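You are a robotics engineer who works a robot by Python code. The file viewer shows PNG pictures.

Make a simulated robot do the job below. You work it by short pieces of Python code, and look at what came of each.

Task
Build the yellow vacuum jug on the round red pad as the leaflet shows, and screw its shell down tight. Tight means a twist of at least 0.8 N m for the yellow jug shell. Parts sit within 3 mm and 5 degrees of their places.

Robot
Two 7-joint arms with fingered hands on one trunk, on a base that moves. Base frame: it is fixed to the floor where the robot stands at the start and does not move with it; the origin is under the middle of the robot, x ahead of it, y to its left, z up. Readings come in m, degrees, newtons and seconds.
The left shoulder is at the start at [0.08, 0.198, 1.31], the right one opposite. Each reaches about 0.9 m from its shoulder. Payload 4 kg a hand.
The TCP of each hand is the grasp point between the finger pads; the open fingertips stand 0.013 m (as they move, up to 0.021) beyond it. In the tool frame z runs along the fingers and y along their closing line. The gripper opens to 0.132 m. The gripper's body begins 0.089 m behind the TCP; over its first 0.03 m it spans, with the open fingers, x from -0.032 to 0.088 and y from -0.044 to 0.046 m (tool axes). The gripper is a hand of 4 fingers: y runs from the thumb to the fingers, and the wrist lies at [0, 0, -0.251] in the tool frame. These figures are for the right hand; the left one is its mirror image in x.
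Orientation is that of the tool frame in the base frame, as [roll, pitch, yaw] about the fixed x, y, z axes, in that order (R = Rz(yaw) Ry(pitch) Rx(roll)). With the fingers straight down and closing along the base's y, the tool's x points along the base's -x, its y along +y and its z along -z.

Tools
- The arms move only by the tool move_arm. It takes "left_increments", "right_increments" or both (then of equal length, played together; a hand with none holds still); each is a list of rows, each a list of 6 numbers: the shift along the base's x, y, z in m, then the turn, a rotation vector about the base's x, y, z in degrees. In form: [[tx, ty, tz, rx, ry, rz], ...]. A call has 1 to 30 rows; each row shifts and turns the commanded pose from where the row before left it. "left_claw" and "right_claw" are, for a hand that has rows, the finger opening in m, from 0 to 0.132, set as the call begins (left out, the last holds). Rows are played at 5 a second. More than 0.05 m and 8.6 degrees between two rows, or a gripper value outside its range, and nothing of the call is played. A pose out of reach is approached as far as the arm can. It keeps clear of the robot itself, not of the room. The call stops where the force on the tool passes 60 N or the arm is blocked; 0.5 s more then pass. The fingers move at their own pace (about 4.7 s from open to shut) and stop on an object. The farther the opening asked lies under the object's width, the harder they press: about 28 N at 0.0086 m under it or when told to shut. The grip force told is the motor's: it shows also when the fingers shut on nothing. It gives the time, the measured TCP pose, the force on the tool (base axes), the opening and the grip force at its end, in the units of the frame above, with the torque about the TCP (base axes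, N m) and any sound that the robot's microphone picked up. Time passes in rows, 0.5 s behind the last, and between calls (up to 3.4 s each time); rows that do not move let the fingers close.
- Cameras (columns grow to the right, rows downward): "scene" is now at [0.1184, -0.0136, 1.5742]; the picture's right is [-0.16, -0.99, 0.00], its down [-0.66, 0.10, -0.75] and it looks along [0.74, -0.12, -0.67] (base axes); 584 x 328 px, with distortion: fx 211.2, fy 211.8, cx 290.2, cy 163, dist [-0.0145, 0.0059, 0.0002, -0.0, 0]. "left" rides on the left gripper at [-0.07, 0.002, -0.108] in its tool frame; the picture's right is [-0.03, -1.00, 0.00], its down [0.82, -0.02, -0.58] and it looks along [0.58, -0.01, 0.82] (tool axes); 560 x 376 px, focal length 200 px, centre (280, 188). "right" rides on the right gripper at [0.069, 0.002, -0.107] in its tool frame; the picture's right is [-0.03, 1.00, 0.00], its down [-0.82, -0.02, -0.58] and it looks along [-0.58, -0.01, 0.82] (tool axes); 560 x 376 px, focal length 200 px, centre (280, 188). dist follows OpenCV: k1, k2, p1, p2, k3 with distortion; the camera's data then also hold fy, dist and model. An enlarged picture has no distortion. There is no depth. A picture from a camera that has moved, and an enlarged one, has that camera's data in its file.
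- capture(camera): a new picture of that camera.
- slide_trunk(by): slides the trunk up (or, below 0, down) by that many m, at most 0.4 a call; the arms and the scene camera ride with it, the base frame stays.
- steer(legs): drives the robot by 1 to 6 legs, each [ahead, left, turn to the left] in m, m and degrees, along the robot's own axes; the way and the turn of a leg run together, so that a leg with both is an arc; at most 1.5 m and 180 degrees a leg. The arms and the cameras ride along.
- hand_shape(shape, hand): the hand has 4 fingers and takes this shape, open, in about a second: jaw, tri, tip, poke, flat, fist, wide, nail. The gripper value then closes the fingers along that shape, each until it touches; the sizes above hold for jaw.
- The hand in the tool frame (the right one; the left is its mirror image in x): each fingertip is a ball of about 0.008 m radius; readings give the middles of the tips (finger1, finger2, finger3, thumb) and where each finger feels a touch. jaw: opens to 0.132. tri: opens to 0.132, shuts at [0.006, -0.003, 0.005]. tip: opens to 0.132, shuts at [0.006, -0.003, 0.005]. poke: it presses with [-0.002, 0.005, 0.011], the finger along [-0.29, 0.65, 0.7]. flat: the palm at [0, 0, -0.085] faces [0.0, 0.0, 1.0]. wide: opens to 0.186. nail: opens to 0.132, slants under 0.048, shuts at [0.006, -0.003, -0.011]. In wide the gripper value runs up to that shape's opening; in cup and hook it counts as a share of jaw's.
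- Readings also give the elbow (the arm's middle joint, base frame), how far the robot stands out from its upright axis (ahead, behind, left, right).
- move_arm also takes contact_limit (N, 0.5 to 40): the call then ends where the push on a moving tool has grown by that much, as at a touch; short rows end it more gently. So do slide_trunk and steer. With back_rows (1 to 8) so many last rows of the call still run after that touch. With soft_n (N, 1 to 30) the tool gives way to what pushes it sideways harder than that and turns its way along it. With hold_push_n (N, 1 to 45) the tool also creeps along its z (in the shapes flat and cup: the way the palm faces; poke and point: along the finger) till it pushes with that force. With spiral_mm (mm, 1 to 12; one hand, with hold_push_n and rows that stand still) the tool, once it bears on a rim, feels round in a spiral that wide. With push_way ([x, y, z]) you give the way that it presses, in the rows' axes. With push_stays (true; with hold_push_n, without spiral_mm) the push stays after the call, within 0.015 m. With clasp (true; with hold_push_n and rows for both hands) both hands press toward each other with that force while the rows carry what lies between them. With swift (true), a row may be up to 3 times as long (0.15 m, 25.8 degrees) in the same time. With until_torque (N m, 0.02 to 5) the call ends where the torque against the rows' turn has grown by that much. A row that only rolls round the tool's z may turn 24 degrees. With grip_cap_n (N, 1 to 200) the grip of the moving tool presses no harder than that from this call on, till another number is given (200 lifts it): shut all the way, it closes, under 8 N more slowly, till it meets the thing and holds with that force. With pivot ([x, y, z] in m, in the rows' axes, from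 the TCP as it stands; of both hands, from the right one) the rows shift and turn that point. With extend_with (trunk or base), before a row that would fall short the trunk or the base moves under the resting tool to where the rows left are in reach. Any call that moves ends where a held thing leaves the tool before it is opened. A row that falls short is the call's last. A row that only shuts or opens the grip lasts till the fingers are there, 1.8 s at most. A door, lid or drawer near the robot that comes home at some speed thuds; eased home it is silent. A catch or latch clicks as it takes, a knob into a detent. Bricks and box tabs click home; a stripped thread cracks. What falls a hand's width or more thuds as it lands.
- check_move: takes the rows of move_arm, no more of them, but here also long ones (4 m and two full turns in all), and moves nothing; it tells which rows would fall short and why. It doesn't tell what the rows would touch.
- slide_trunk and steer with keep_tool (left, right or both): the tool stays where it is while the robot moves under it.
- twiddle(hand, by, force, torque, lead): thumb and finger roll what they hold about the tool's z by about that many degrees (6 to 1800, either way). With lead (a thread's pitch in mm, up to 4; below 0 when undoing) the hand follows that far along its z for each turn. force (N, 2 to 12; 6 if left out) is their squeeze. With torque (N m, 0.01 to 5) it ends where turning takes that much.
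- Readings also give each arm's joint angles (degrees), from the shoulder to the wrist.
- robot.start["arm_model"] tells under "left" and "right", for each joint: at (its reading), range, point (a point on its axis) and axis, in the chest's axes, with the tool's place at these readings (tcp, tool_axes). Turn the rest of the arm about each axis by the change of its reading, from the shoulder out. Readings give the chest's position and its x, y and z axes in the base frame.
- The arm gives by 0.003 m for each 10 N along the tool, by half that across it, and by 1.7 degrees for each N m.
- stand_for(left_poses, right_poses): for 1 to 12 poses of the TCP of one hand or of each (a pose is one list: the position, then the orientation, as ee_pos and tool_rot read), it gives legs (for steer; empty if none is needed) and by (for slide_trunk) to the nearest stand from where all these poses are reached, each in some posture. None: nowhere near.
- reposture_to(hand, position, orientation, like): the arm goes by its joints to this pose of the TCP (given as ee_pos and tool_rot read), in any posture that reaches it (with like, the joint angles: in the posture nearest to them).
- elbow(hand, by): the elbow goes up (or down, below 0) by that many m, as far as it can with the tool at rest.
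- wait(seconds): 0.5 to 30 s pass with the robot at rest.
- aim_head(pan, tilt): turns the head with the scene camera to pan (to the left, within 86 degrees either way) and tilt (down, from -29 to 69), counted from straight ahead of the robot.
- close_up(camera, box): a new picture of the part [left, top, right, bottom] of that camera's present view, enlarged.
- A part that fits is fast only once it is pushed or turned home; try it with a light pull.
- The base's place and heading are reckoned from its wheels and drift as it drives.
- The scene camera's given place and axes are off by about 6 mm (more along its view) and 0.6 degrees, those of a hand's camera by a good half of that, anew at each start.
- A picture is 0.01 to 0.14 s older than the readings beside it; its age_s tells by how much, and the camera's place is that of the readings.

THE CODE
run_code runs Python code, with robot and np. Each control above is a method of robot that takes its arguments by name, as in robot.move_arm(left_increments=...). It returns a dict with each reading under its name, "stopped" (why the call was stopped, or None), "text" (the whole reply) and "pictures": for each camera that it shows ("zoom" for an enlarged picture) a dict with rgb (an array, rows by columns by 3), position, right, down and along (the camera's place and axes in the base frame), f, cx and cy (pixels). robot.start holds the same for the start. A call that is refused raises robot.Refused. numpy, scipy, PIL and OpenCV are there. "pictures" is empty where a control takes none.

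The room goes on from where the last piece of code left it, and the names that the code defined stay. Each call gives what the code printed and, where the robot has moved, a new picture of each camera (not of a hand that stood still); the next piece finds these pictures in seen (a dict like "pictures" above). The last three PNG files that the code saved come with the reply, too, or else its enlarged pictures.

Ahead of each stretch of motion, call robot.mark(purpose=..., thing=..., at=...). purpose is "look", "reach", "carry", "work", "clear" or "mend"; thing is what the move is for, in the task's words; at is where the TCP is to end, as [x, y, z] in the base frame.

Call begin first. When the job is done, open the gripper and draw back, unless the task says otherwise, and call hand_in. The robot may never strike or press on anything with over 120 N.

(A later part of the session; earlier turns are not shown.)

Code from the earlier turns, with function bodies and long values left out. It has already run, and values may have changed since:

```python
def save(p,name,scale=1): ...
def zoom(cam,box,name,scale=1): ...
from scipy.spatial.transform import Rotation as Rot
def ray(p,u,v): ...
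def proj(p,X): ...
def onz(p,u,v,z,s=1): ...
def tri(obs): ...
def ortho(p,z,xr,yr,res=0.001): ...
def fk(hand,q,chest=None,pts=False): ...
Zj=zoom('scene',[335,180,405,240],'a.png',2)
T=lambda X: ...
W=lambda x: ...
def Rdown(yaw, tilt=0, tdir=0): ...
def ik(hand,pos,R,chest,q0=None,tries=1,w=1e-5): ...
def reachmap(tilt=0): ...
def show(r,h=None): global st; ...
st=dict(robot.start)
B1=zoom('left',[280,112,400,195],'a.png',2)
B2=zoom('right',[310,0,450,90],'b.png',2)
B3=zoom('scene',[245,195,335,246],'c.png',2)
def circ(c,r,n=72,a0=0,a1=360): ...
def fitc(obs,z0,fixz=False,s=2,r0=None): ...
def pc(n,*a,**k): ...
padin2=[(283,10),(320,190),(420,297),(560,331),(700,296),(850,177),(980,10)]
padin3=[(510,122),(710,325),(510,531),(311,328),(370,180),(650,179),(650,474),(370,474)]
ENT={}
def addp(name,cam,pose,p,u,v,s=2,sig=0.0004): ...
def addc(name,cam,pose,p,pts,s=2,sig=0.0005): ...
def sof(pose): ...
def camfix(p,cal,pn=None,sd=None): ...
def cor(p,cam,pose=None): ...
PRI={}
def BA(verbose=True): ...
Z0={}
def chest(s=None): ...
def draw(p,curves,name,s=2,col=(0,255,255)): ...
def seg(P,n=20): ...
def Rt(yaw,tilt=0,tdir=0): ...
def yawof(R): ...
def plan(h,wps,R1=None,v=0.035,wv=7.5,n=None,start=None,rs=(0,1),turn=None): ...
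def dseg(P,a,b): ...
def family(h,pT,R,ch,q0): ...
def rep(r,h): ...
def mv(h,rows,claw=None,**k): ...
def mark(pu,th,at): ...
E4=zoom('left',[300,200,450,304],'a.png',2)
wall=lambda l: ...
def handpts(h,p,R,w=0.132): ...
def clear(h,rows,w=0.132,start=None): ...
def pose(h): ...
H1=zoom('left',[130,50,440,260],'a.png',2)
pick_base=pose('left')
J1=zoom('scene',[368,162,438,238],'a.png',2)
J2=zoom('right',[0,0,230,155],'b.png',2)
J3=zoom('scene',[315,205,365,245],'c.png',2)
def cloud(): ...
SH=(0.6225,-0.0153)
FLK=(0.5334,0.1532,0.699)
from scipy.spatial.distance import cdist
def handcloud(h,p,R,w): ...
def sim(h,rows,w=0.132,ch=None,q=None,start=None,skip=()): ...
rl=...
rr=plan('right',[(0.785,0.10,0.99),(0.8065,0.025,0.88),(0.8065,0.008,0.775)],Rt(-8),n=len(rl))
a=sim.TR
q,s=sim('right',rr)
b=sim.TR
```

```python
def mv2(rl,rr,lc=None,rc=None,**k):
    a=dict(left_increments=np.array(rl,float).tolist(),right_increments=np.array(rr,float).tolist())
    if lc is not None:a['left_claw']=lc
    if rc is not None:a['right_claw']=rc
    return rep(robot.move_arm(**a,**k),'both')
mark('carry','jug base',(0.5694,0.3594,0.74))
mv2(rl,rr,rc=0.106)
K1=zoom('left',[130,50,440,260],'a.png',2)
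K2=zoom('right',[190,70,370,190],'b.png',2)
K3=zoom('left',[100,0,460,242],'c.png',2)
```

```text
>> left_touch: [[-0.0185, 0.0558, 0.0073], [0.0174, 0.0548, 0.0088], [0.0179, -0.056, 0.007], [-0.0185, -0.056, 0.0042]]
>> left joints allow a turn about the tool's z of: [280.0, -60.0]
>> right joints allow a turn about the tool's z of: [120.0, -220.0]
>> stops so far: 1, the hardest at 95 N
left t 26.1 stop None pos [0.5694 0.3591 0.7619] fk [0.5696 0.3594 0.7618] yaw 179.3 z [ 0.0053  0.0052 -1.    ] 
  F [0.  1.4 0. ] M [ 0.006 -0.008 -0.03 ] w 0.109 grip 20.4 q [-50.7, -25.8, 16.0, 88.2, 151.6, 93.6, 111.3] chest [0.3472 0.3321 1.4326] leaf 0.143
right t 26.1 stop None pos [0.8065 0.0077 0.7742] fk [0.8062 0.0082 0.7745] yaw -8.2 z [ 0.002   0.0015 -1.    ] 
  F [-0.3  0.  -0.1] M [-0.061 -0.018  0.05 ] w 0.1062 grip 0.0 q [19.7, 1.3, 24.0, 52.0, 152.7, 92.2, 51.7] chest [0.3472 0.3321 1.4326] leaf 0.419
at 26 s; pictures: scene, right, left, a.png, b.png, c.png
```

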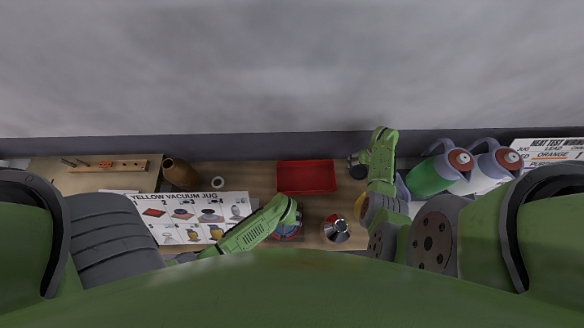

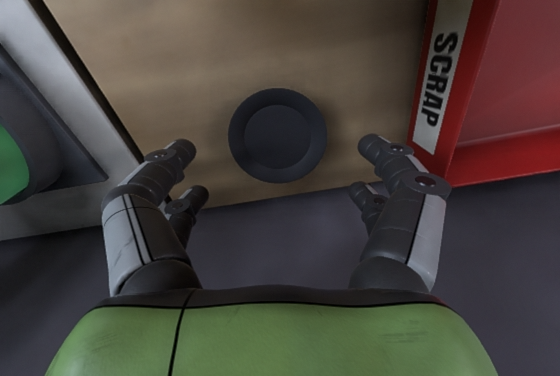

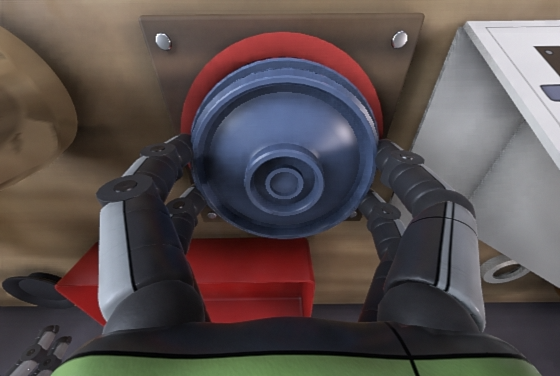

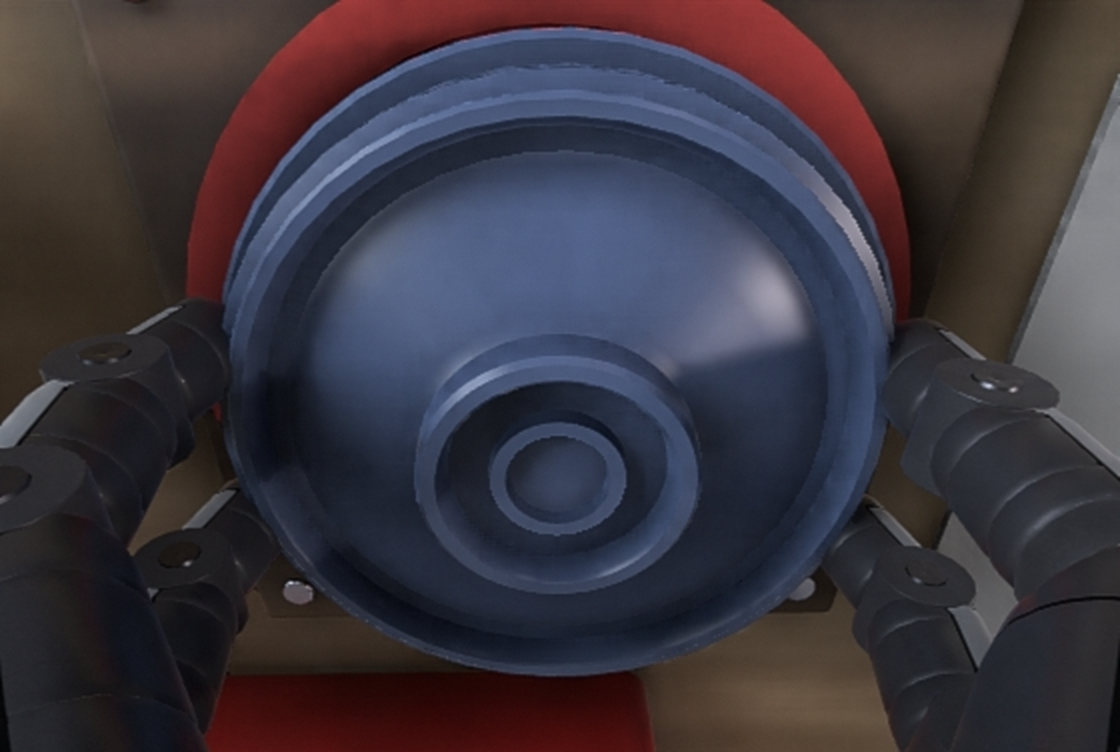

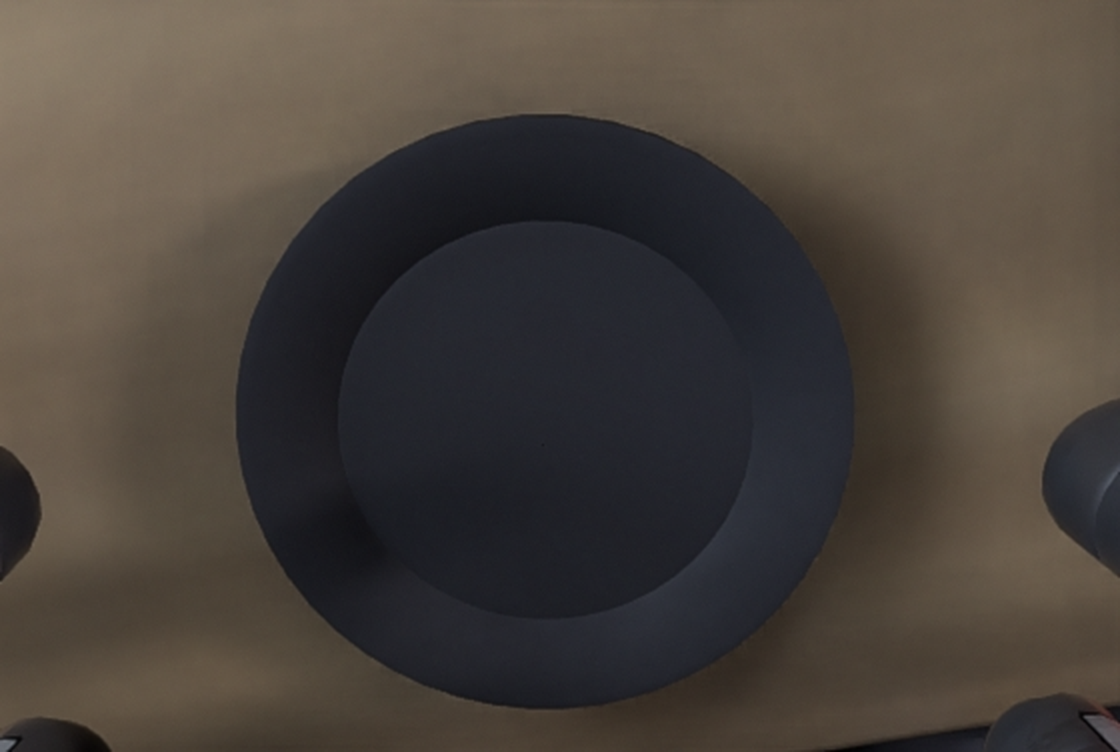

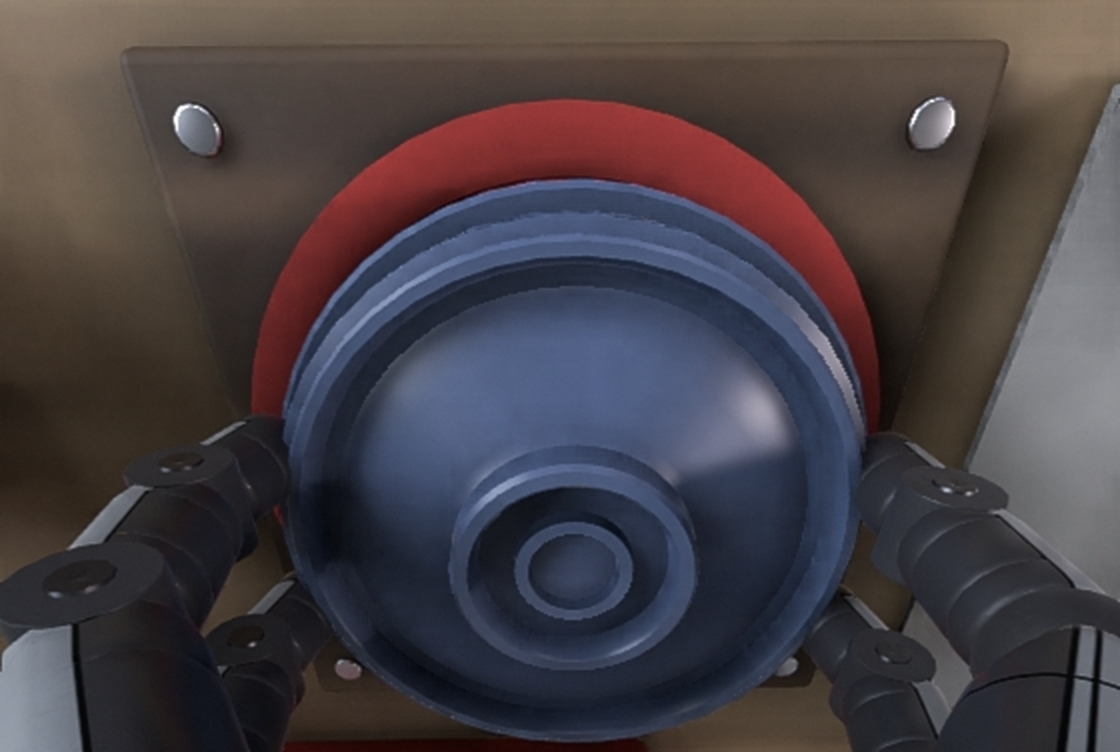

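```python
addp('NR','left',6,K3,197,129);addp('NL','left',6,K3,932,123);addp('FR','left',6,K1,299,592)
addp('bossc6','left',6,K1,558,478);PRI[('bossc6',2)]=(0.7252+0.7619-0.7193,0.0005);Z0['bossc6']=0.768
addc('cush.out','right',6,K2,[(545,114),(236,410),(855,410),(545,709),(325,201),(765,201),(330,623),(760,625)])
addc('cush.in','right',6,K2,[(545,220),(338,420),(753,420),(545,619),(400,276),(690,564)])
BA(['cush','pad','bossc','NR','NL','FR','FL'])
print('pad by screws',T((ENT['NR']+ENT['NL']+ENT['FR']+ENT['FL'])/4))
K4=zoom('left',[0,260,90,320],'a.png',2)
K5=zoom('left',[470,245,545,295],'b.png',2)
```

```text
left [-0.0027 -0.0013  0.0023] [ 0.152   0.1674 -0.155 ] -0.0003 +- [0.0005 0.0007 0.001 ]
right [ 0.0017  0.0016 -0.0075] [-0.0682  0.2176 -0.0017] -0.0026 +- [0.0009 0.001  0.0013]
scene [0.0004 0.0011 0.0022] [-0.5538  0.1777  0.5661] 0.0005 +- [0.0019 0.0022 0.0033]
FL [0.6394 0.4332 0.7163] +- [0.0005 0.0004 0.0009]
FR [0.6432 0.2894 0.7163] +- [0.0005 0.0005 0.001 ]
NL [0.4958 0.4295 0.7162] +- [0.0006 0.0006 0.001 ]
NR [0.4995 0.2857 0.7164] +- [0.0007 0.0006 0.0011]
('sd', 0) [0.0038 0.0031 0.0159]
pad [0.5693 0.3594] +- [0.0006 0.0006]
pad.in [0.7209 0.0642] +- [0.0012 0.0003]
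bossc [0.773  0.5564 0.7254] +- [0.0006 0.0005 0.0011]
bossc2 [0.7873 0.4971 0.7253] +- [0.0004 0.0004 0.0009]
cush [0.8067 0.008 ] +- [0.0009 0.0011]
cush.out [0.7158 0.0452] +- [0.0013 0.0002]
cush.in [0.7099 0.0313] +- [0.0013 0.0002]
bossc6 [0.5678 0.3603 0.7678] +- [0.0009 0.0008 0.0005]
rms 0.53 bad []
pad by screws [0.5695 0.3594 0.7163]
at 26 s; pictures: a.png, b.png
```

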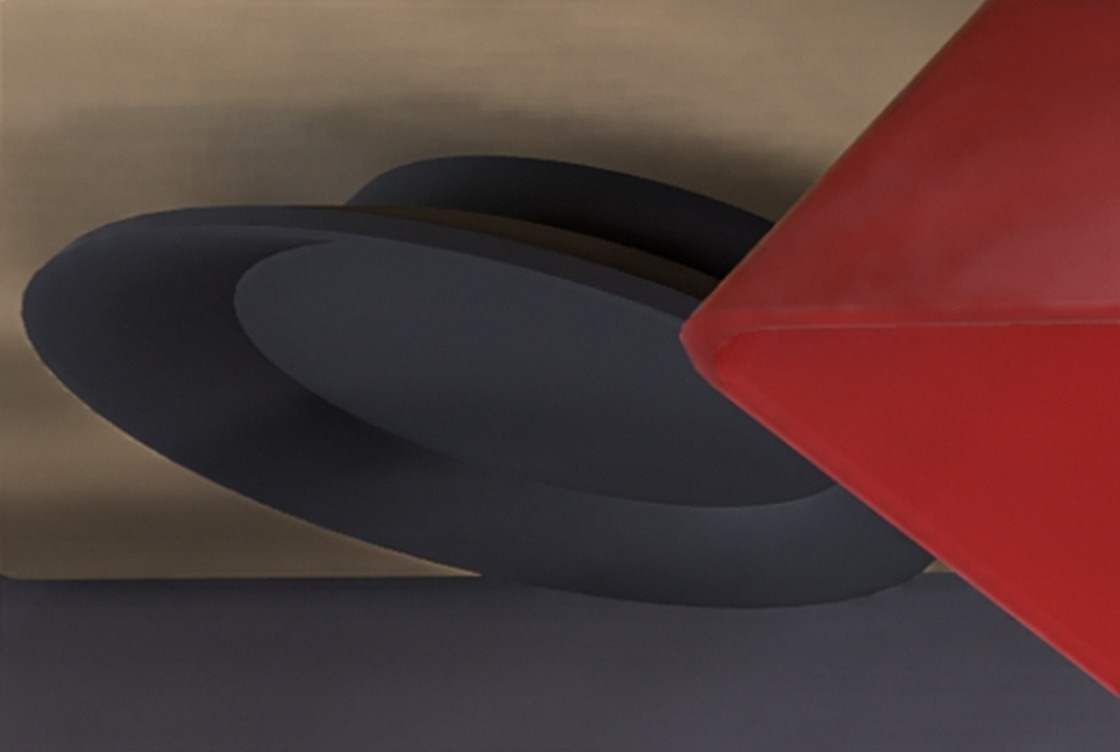

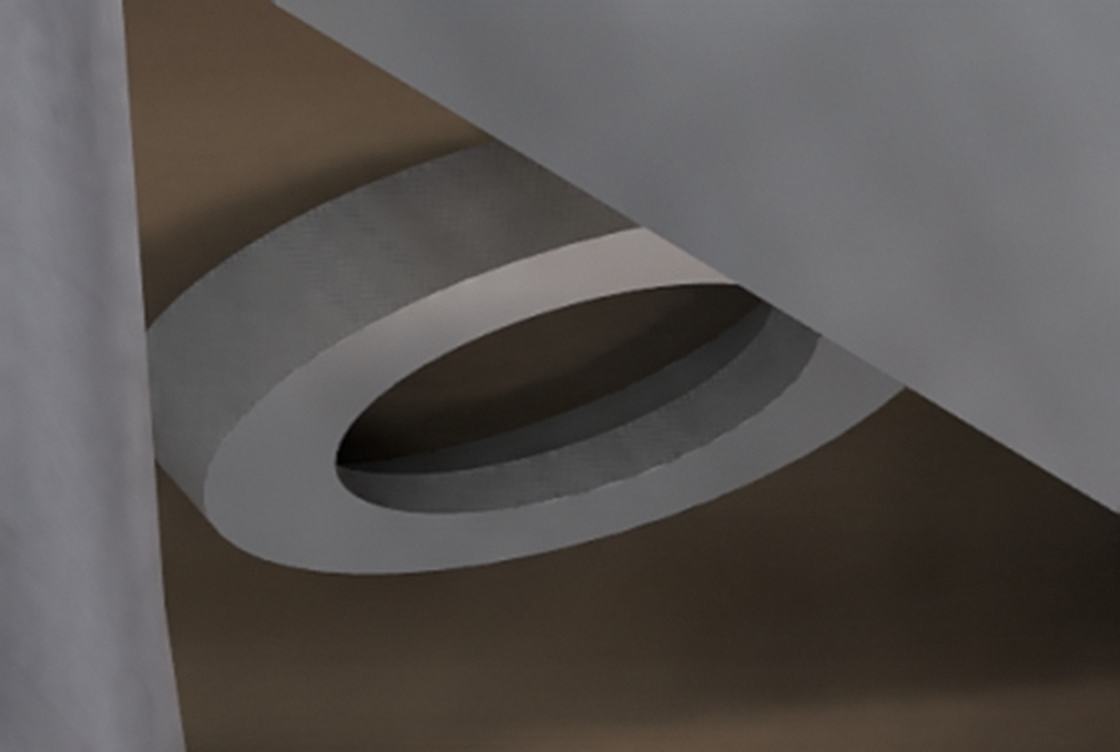

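```python
def fkR(h): return fk(h,st[h+'_joint angles'],chest())[1]
print(T(fkR('left')[:,2]))
p,R=pose('left');pt=T(p)
Rg=Rot.from_euler('z',0.6,degrees=True).as_matrix()@pick_base[1]
rv=np.degrees(Rot.from_matrix(Rg@R.T).as_rotvec())*0.7
rows=[np.r_[W([0.001,-0.001,-0.005]),rv],[0,0,-0.005,0,0,0],[0,0,-0.003,0,0,0]]+[[0,0,-0.0015,0,0,0]]*10
mv('left',rows,contact_limit=4)
L1=zoom('left',[100,0,460,242],'a.png',2)
L2=zoom('scene',[255,195,325,245],'b.png',2)
```

```text
[ 0.0057  0.003  -1.    ]
>> left_touch: [[-0.0181, 0.0558, 0.0065], [0.0188, 0.0546, 0.0077], [0.0174, -0.0563, 0.0073], [-0.0182, -0.0563, 0.0041]]
>> left joints allow a turn about the tool's z of: [280.0, -60.0]
>> stops so far: 1, the hardest at 95 N
>> stopped in row 11 (left hand): the force on the tool changed by as much as was asked; the commanded pose now lies on the row's line, as far along as the tool got
left t 28.9 stop stopped in row 11 (left hand): the force on the tool changed by as much as was asked; the commanded pose now lies on the row's line, as far along as the tool got pos [0.5713 0.3585 0.7421] fk [0.5711 0.3585 0.7427] yaw 179.3 z [-0.0053 -0.0034 -1.    ] 
  F [ 0.4 -0.9 -0.1] M [-0.025  0.019 -0.03 ] w 0.109 grip 20.1 q [-49.8, -23.4, 14.0, 84.6, 154.0, 89.5, 111.8] chest [0.3475 0.3321 1.4325] leaf 0.134
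at 29 s; pictures: scene, left, a.png, b.png
```

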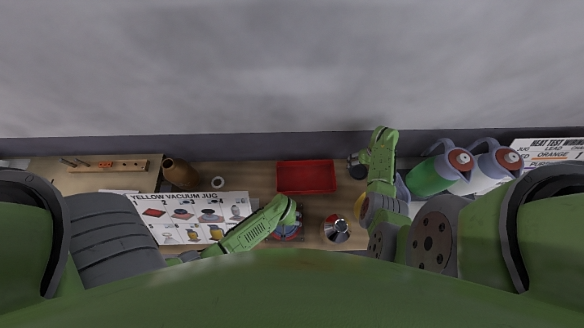

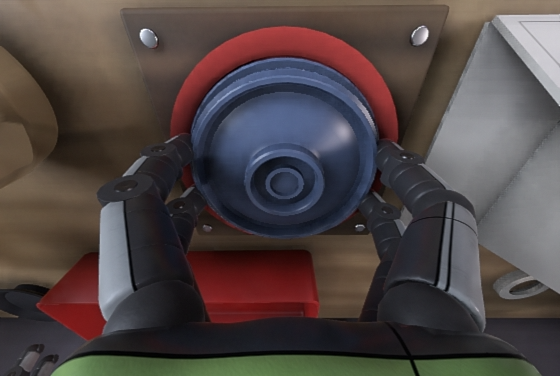

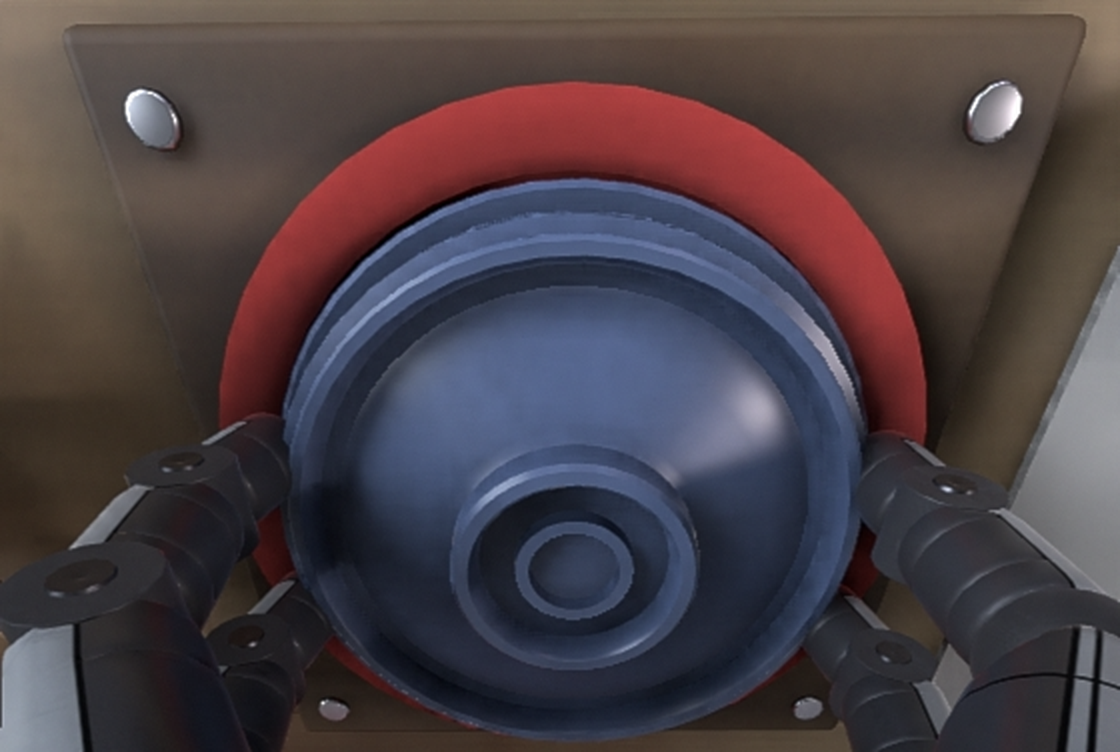

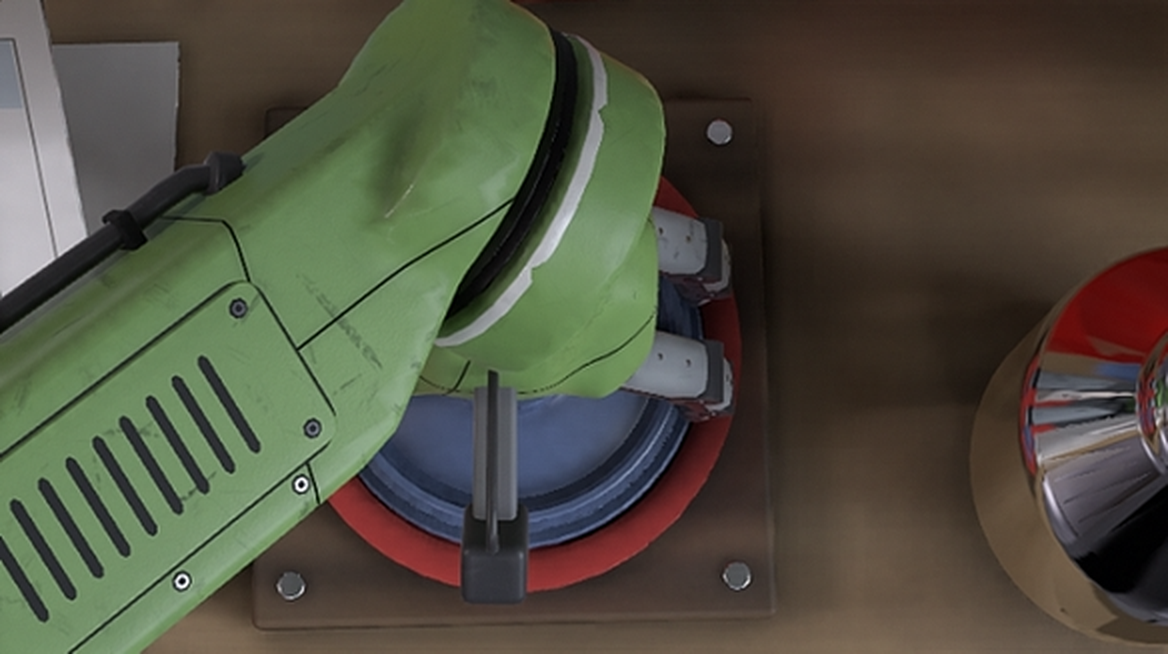

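```python
addp('NR','left',7,L1,151,119);addp('NL','left',7,L1,996,111);addp('FR','left',7,L1,332,709);addp('FL','left',7,L1,808,708)
addp('NR','scene',7,L2,737,575);addp('NL','scene',7,L2,290,585);addp('FR','scene',7,L2,719,132)
addc('pad.out','left',7,L1,[(575,82),(220,405),(926,410),(300,212),(850,208),(430,113),(720,110)])
addc('pad.out','left',6,K3,[(565,99),(251,400),(879,410),(330,205),(800,200)])
addc('pad.out','left',2,E4,[(597,403),(500,466),(430,580),(450,645),(498,690)])
addc('pad.out','left',1,B1,[(570,133),(834,370),(470,687),(720,590)])
addc('pad.out','right',1,B2,[(555,407),(800,320),(1000,100)])
addc('pad.out','scene',1,B3,[(510,85),(274,328),(746,325),(510,571)])
addc('pad.in2','left',2,E4,[(587,445),(520,497),(482,580),(510,640)]);addc('pad.in2','right',1,B2,padin2);addc('pad.in2','scene',1,B3,padin3)
addp('bossc7','left',7,L1,574,570);PRI[('bossc7',2)]=(0.7252+0.7423-0.7193,0.0005);Z0['bossc7']=0.748
BA(['pad','bossc7','rib'])
print(T(fkR('left')[:,2]))
```

```text
left [-0.0027 -0.0015  0.0027] [ 0.0551  0.1875 -0.1812] -0.0019 +- [0.0004 0.0006 0.0009]
right [ 0.002   0.0019 -0.008 ] [-0.038   0.1724 -0.0295] -0.0019 +- [0.0008 0.001  0.0013]
scene [0.0009 0.0013 0.0029] [-0.5437  0.1523  0.5211] 0.0001 +- [0.0019 0.0022 0.0032]
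ribFL [0.5972 0.3884 0.7238] +- [0.0004 0.0004 0.0009]
ribFR [0.5987 0.3312 0.7243] +- [0.0005 0.0005 0.001 ]
ribNL [0.5403 0.3869 0.7241] +- [0.0005 0.0005 0.001 ]
ribNR [0.5417 0.3297 0.724 ] +- [0.0005 0.0005 0.001 ]
('sd', 0) [0.004 0.003 0.016]
pad [0.5695 0.3588] +- [0.0004 0.0004]
pad.in [0.7219 0.0641] +- [0.0011 0.0003]
pad.out [0.7251 0.0757] +- [0.0009 0.0002]
pad.in2 [0.7231 0.0641] +- [0.0009 0.0002]
bossc7 [0.5698 0.3592 0.7482] +- [0.0008 0.0007 0.0005]
rms 0.58 bad []
[-0.0044 -0.0045 -1.    ]
at 29 s; pictures: none, as the robot has not moved
```

```python
print(st['right_fingertips'])
pl=T(pose('left')[0])
rl=plan('left',[(pl[0]+0.002,0.357,0.785),(0.67,0.36,0.825),(0.765,0.44,0.83),(0.768,0.60,0.815),(0.7521,0.6804,0.785)],Rt(179),v=0.04)
q,s=sim('left',rl,0.125)
sim('left',plan('left',[(0.7521,0.6804,0.7195)],start=s),0.08,q=q,start=s)
sim('left',plan('left',[(0.7521,0.6804,0.7205)],Rt(179,3,180),start=s),0.08,q=q,start=s)
sim('right',plan('right',[(0.8067,0.008,0.723)]),0.106)
```

```text
[[0.0185, 0.0613, 0.006], [-0.0184, 0.0615, 0.0064], [-0.0185, -0.0605, 0.0044], [0.0179, -0.0603, 0.0048]]
left 18 rows; end [0.7521 0.6804 0.785 ] [ 24.  -5.  19.  68. 150.  99.  34.] {'wall arm': (0.052, 13), 'ik': (-0.0, 17), 'leaf hand': (0.035, 1), 'leaf arm': (0.047, 17), 'tray hand': (0.052, 4), 'vase hand': (0.015, 17)}
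left 2 rows; end [0.7521 0.6804 0.7195] [ 24.   4.  10.  55. 156.  82.  41.] {'ik': (-0.0, 1), 'leaf arm': (0.009, 1), 'vase hand': (0.026, 0)}
left 2 rows; end [0.7521 0.6804 0.7205] [ 23.   7.   9.  53. 154.  85.  41.] {'wall arm': (0.052, 1), 'ik': (-0.0, 1), 'leaf arm': (0.016, 1), 'vase hand': (0.026, 0)}
right 2 rows; end [0.8067 0.008  0.723 ] [ 20.  10.  14.  42. 158.  78.  57.] {'wall hand': (0.034, 0), 'wall arm': (0.028, 0), 'ik': (-0.0, 1), 'tray hand': (0.044, 1), 'shell hand': (0.03, 1), 'shell arm': (0.024, 1)}
at 29 s; pictures: none, as the robot has not moved
```

```python
Z6=np.zeros((1,6))
rl=np.r_[np.zeros((3,6)),plan('left',[(pl[0]+0.002,0.357,0.785),(0.60,0.356,0.81)],v=0.025)]
rr=plan('right',[(0.8067,0.008,0.74),(0.8067,0.008,0.7185)],Rt(-8),n=len(rl))
mark('clear','jug base',(0.60,0.356,0.81))
mv2(rl,rr,lc=0.126)
M1=zoom('right',[150,70,410,245],'a.png',2)
M2=zoom('left',[130,0,430,200],'b.png',2)
```

```text
>> left joints allow a turn about the tool's z of: [270.0, -70.0]
>> right joints allow a turn about the tool's z of: [110.0, -230.0]
>> stops so far: 1, the hardest at 95 N
left t 31.6 stop None pos [0.5989 0.3558 0.8087] fk [0.599  0.3561 0.8093] yaw 179.3 z [-0.0053 -0.0034 -1.    ] 
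  F [ 0.3  0.7 -0.5] M [-0.016 -0.012  0.   ] w 0.1246 grip 0.0 q [-45.3, -26.7, 21.7, 92.1, 147.0, 105.6, 100.4] chest [0.3476 0.332  1.4326] leaf 0.151
right t 31.6 stop None pos [0.8065 0.0078 0.7175] fk [0.8075 0.0079 0.7187] yaw -8.2 z [ 0.002   0.0015 -1.    ] 
  F [-0.3  0.5 -0.4] M [0.002 0.014 0.01 ] w 0.1062 grip 0.0 q [19.7, 11.7, 12.7, 41.0, 158.5, 77.0, 57.5] chest [0.3476 0.332  1.4326] leaf 0.420
at 32 s; pictures: scene, right, left, a.png, b.png
```

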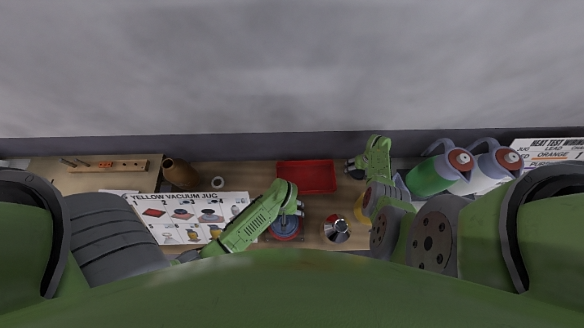

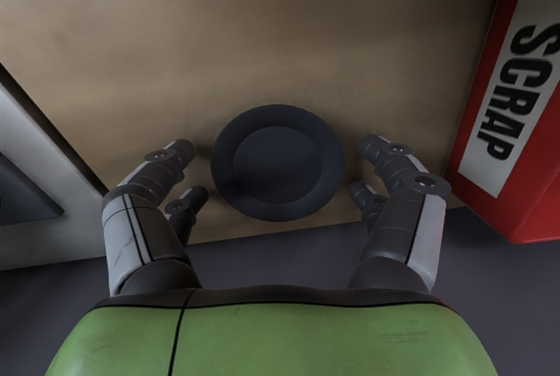

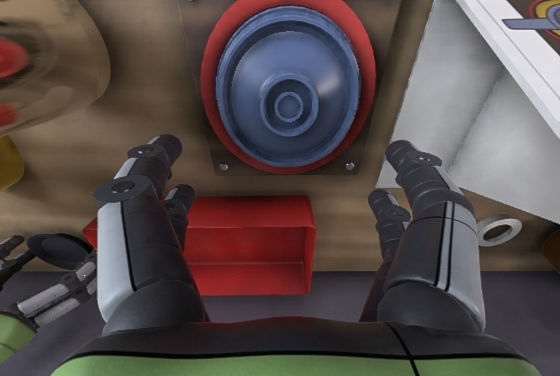

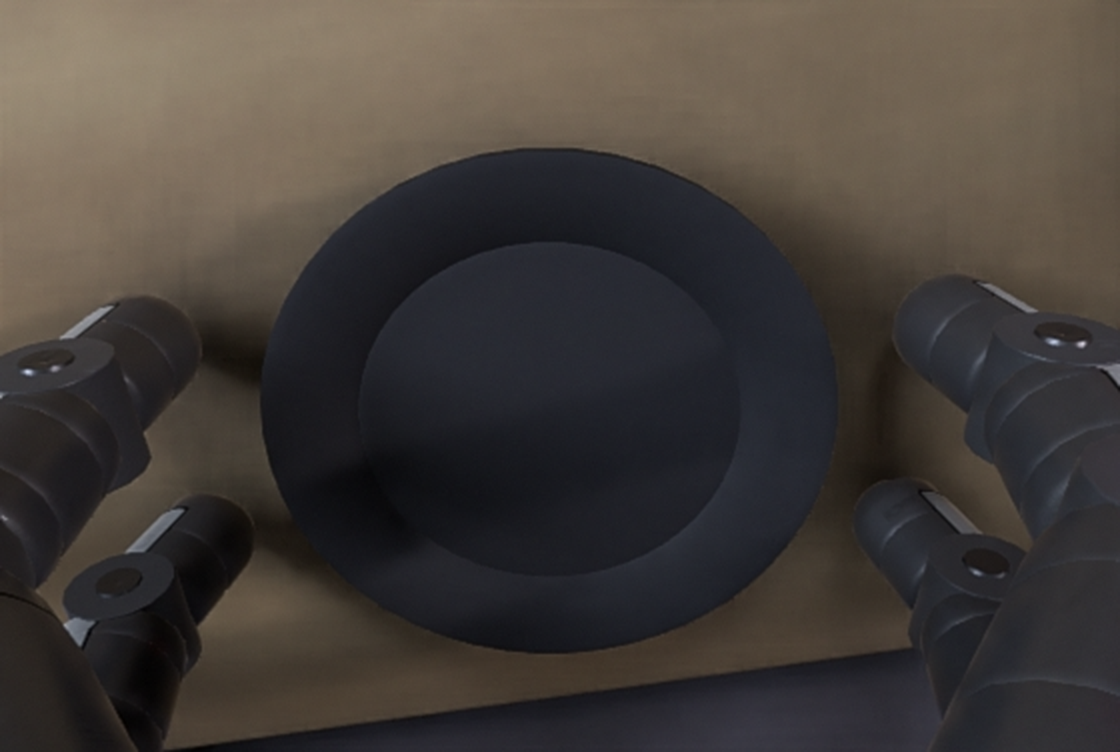

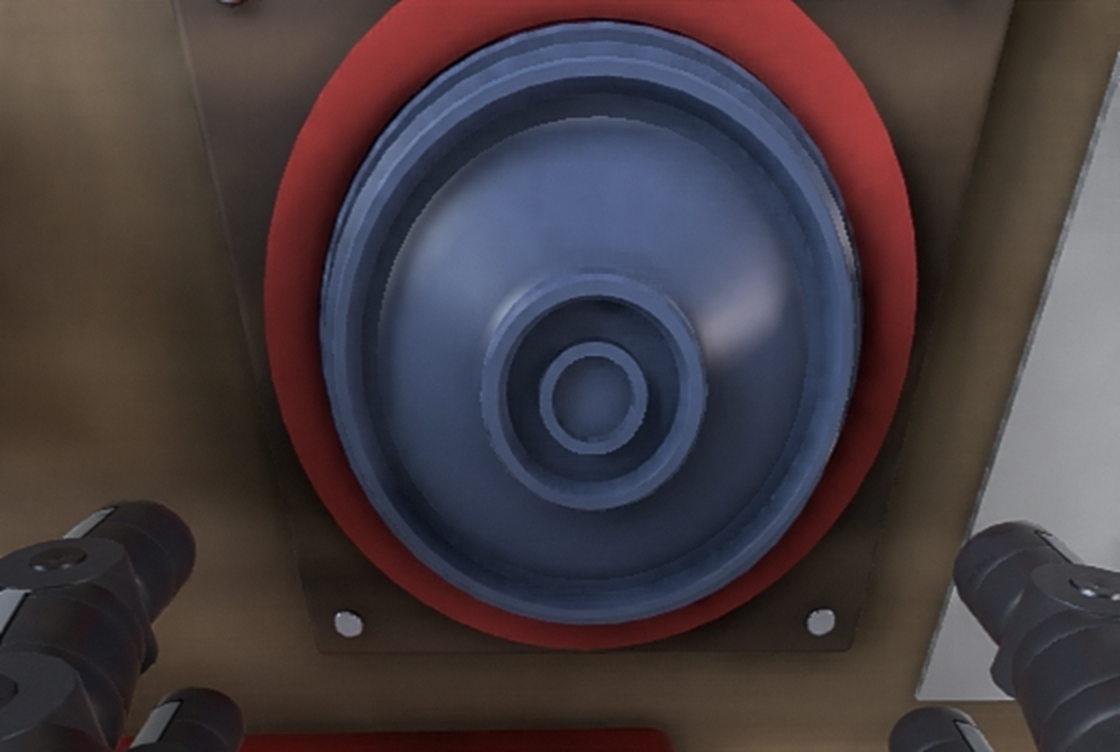

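```python
addp('FR','left',8,M2,348,624);addp('FL','left',8,M2,821,622);addp('bossc8','left',8,M2,594,398);addp('standc','left',8,M2,920,699)
addc('base3.boss','left',8,M2,[(595,281),(481,395),(707,395),(593,510)]);addc('base3.bossin','left',8,M2,[(595,296),(497,395),(691,395),(593,497)])
PRI[('bossc8',2)]=(0.7482,0.001);PRI[('base3.boss',1)]=(0.0231,0.0001);PRI[('base3.bossin',1)]=(0.0199,0.0001);Z0.update({'bossc8':0.748,'base3.boss':0.752,'base3.bossin':0.752})
addc('cush.out','right',8,M1,[(550,149),(261,402),(838,402),(549,653),(345,222),(755,224),(345,580),(753,580)])
addc('cush.in','right',8,M1,[(550,241),(359,410),(740,410),(550,576)])
rl=plan('left',[(0.68,0.365,0.828),(0.765,0.44,0.83),(0.768,0.59,0.815),(0.7521,0.6804,0.785)],Rt(179),v=0.04)
sim('left',rl,0.09)
mark('reach','black cushion',(0.8067,0.008,0.718))
mv2(rl,np.zeros_like(rl),lc=0.078,rc=0.07,grip_cap_n=10)
pick_cush=pose('right')
N1=zoom('right',[150,70,410,245],'a.png',2)
N2=zoom('left',[210,70,360,170],'b.png',2)
N3=zoom('scene',[255,195,325,245],'c.png',2)
```

```text
left 15 rows; end [0.7521 0.6804 0.785 ] [ 24.  -4.  19.  68. 150.  99.  34.] {'wall arm': (0.052, 10), 'ik': (-0.0, 14), 'leaf hand': (0.04, 6), 'leaf arm': (0.047, 14), 'tray hand': (0.053, 2), 'vase hand': (0.029, 14)}
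>> right_touch: [[0.0161, 0.041, -0.0004], [-0.0175, 0.0388, -0.002], [-0.0155, -0.0423, -0.001], [0.0173, -0.0435, -0.0007]]
>> left joints allow a turn about the tool's z of: [210.0, -140.0]
>> right joints allow a turn about the tool's z of: [110.0, -230.0]
>> stops so far: 1, the hardest at 95 N
left t 35.8 stop None pos [0.7537 0.6814 0.7856] fk [0.7529 0.6811 0.7861] yaw 178.7 z [-0.0017  0.     -1.    ] 
  F [-0.4 -0.   0.2] M [ 0.016  0.012 -0.02 ] w 0.0781 grip 0.0 q [23.6, -5.3, 20.6, 68.4, 148.8, 100.8, 33.1] chest [0.3476 0.332  1.4267] leaf 0.090
right t 35.8 stop None pos [0.8064 0.0085 0.7183] fk [0.8059 0.008  0.7193] yaw -8.2 z [ 0.002   0.0015 -1.    ] 
  F [-0.2 -0.1  0.4] M [ 0.042 -0.007  0.02 ] w 0.0733 grip 9.8 q [19.7, 10.0, 13.9, 43.3, 157.7, 79.3, 56.7] chest [0.3476 0.332  1.4267] leaf 0.418
at 36 s; pictures: scene, right, left, a.png, b.png, c.png
```

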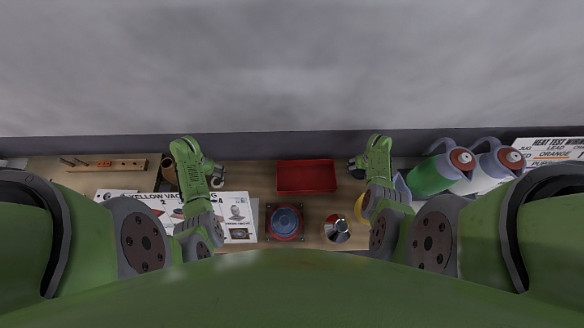

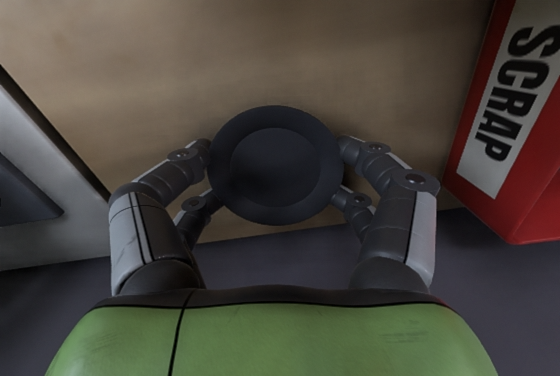

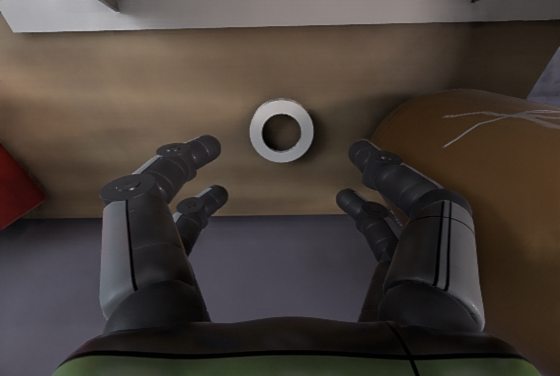

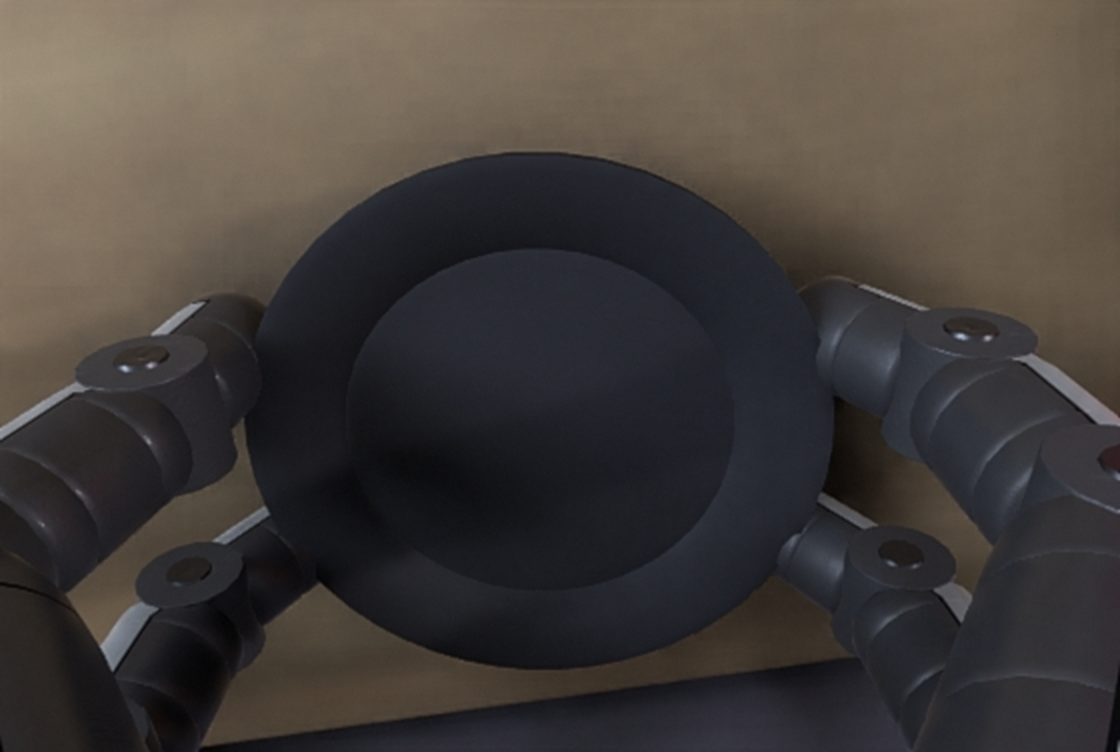

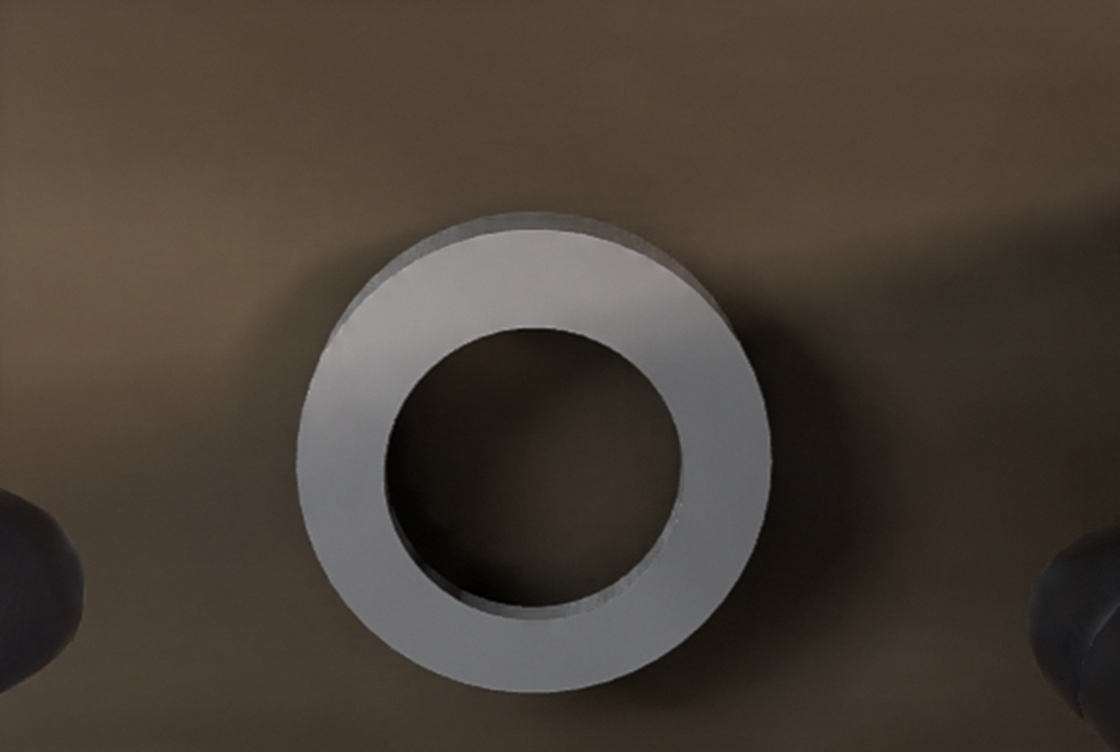

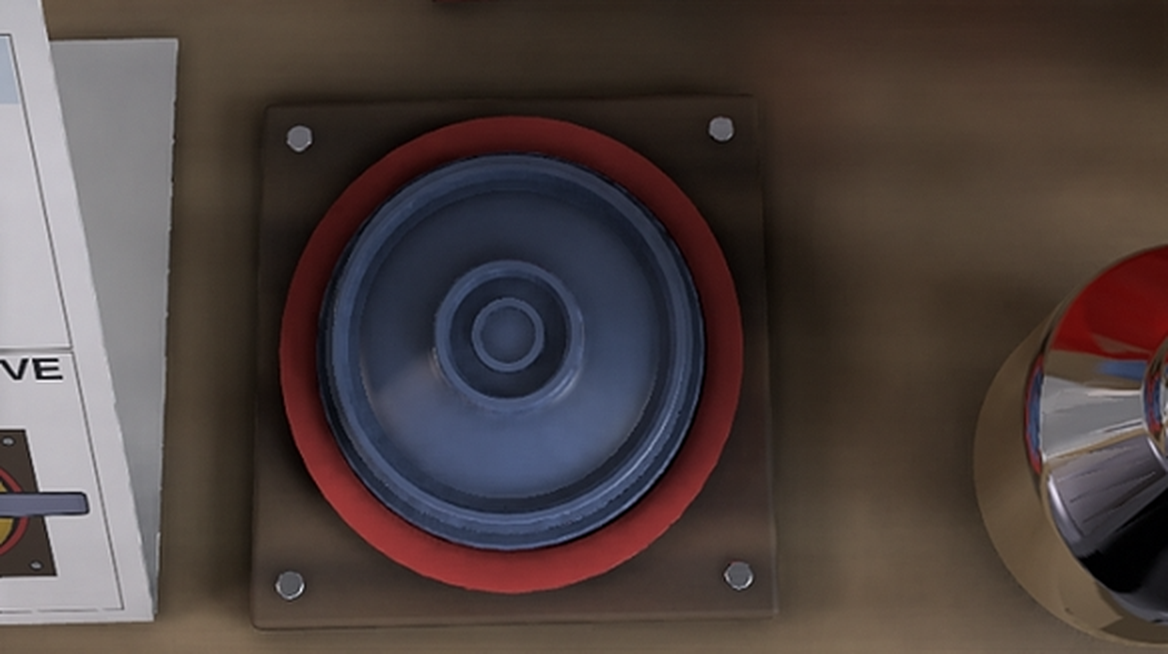

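```python
addc('ring.out','left',9,N2,[(534,229),(296,462),(772,460),(534,693),(365,295),(703,295),(365,623),(703,624)]);addc('ring.in','left',9,N2,[(534,327),(383,473),(685,473),(534,620)])
for n,u,v in(('FL',299,138),('FR',721,128),('NL',289,584),('NR',738,575),('bossc8',507,335),('standc',178,39)):addp(n,'scene',9,N3,u,v)
rr=plan('right',[(0.8065,0.014,0.78),(0.795,0.11,0.822),(0.72,0.29,0.825),(0.61,0.355,0.812),(0.5695,0.359,0.786)],Rt(0),v=0.036)
sim('right',rr,0.085)
mark('carry','black cushion',(0.5695,0.359,0.761))
mv('right',rr)
O1=zoom('right',[150,70,410,245],'a.png',2)
O2=zoom('right',[100,0,460,242],'b.png',2)
O3=zoom('scene',[255,195,325,245],'c.png',2)
```

```text
right 20 rows; end [0.5695 0.359  0.786 ] [-57. -26.  27.  82. 149. 100. 117.] {'wall hand': (0.034, 0), 'wall arm': (0.028, 0), 'ik': (-0.0, 19), 'leaf hand': (0.047, 18), 'tray hand': (0.038, 4), 'shell hand': (0.028, 0), 'shell arm': (0.023, 0)}
>> right_touch: [[0.0157, 0.0408, -0.0015], [-0.0169, 0.0385, -0.0016], [-0.0155, -0.0414, -0.001], [0.0171, -0.0424, -0.0018]]
>> right joints allow a turn about the tool's z of: [50.0, -290.0]
>> stops so far: 1, the hardest at 95 N
right t 40.3 stop None pos [0.5688 0.358  0.7864] fk [0.5687 0.3584 0.7871] yaw 0.1 z [-0.0035 -0.0035 -1.    ] 
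  F [ 0.4 -0.4  0.5] M [-0.022 -0.003  0.   ] w 0.0732 grip 10.1 q [-56.7, -25.7, 26.0, 83.5, 148.7, 101.2, 116.2] chest [0.3462 0.3334 1.4263] leaf 0.157
at 40 s; pictures: scene, right, a.png, b.png, c.png
```

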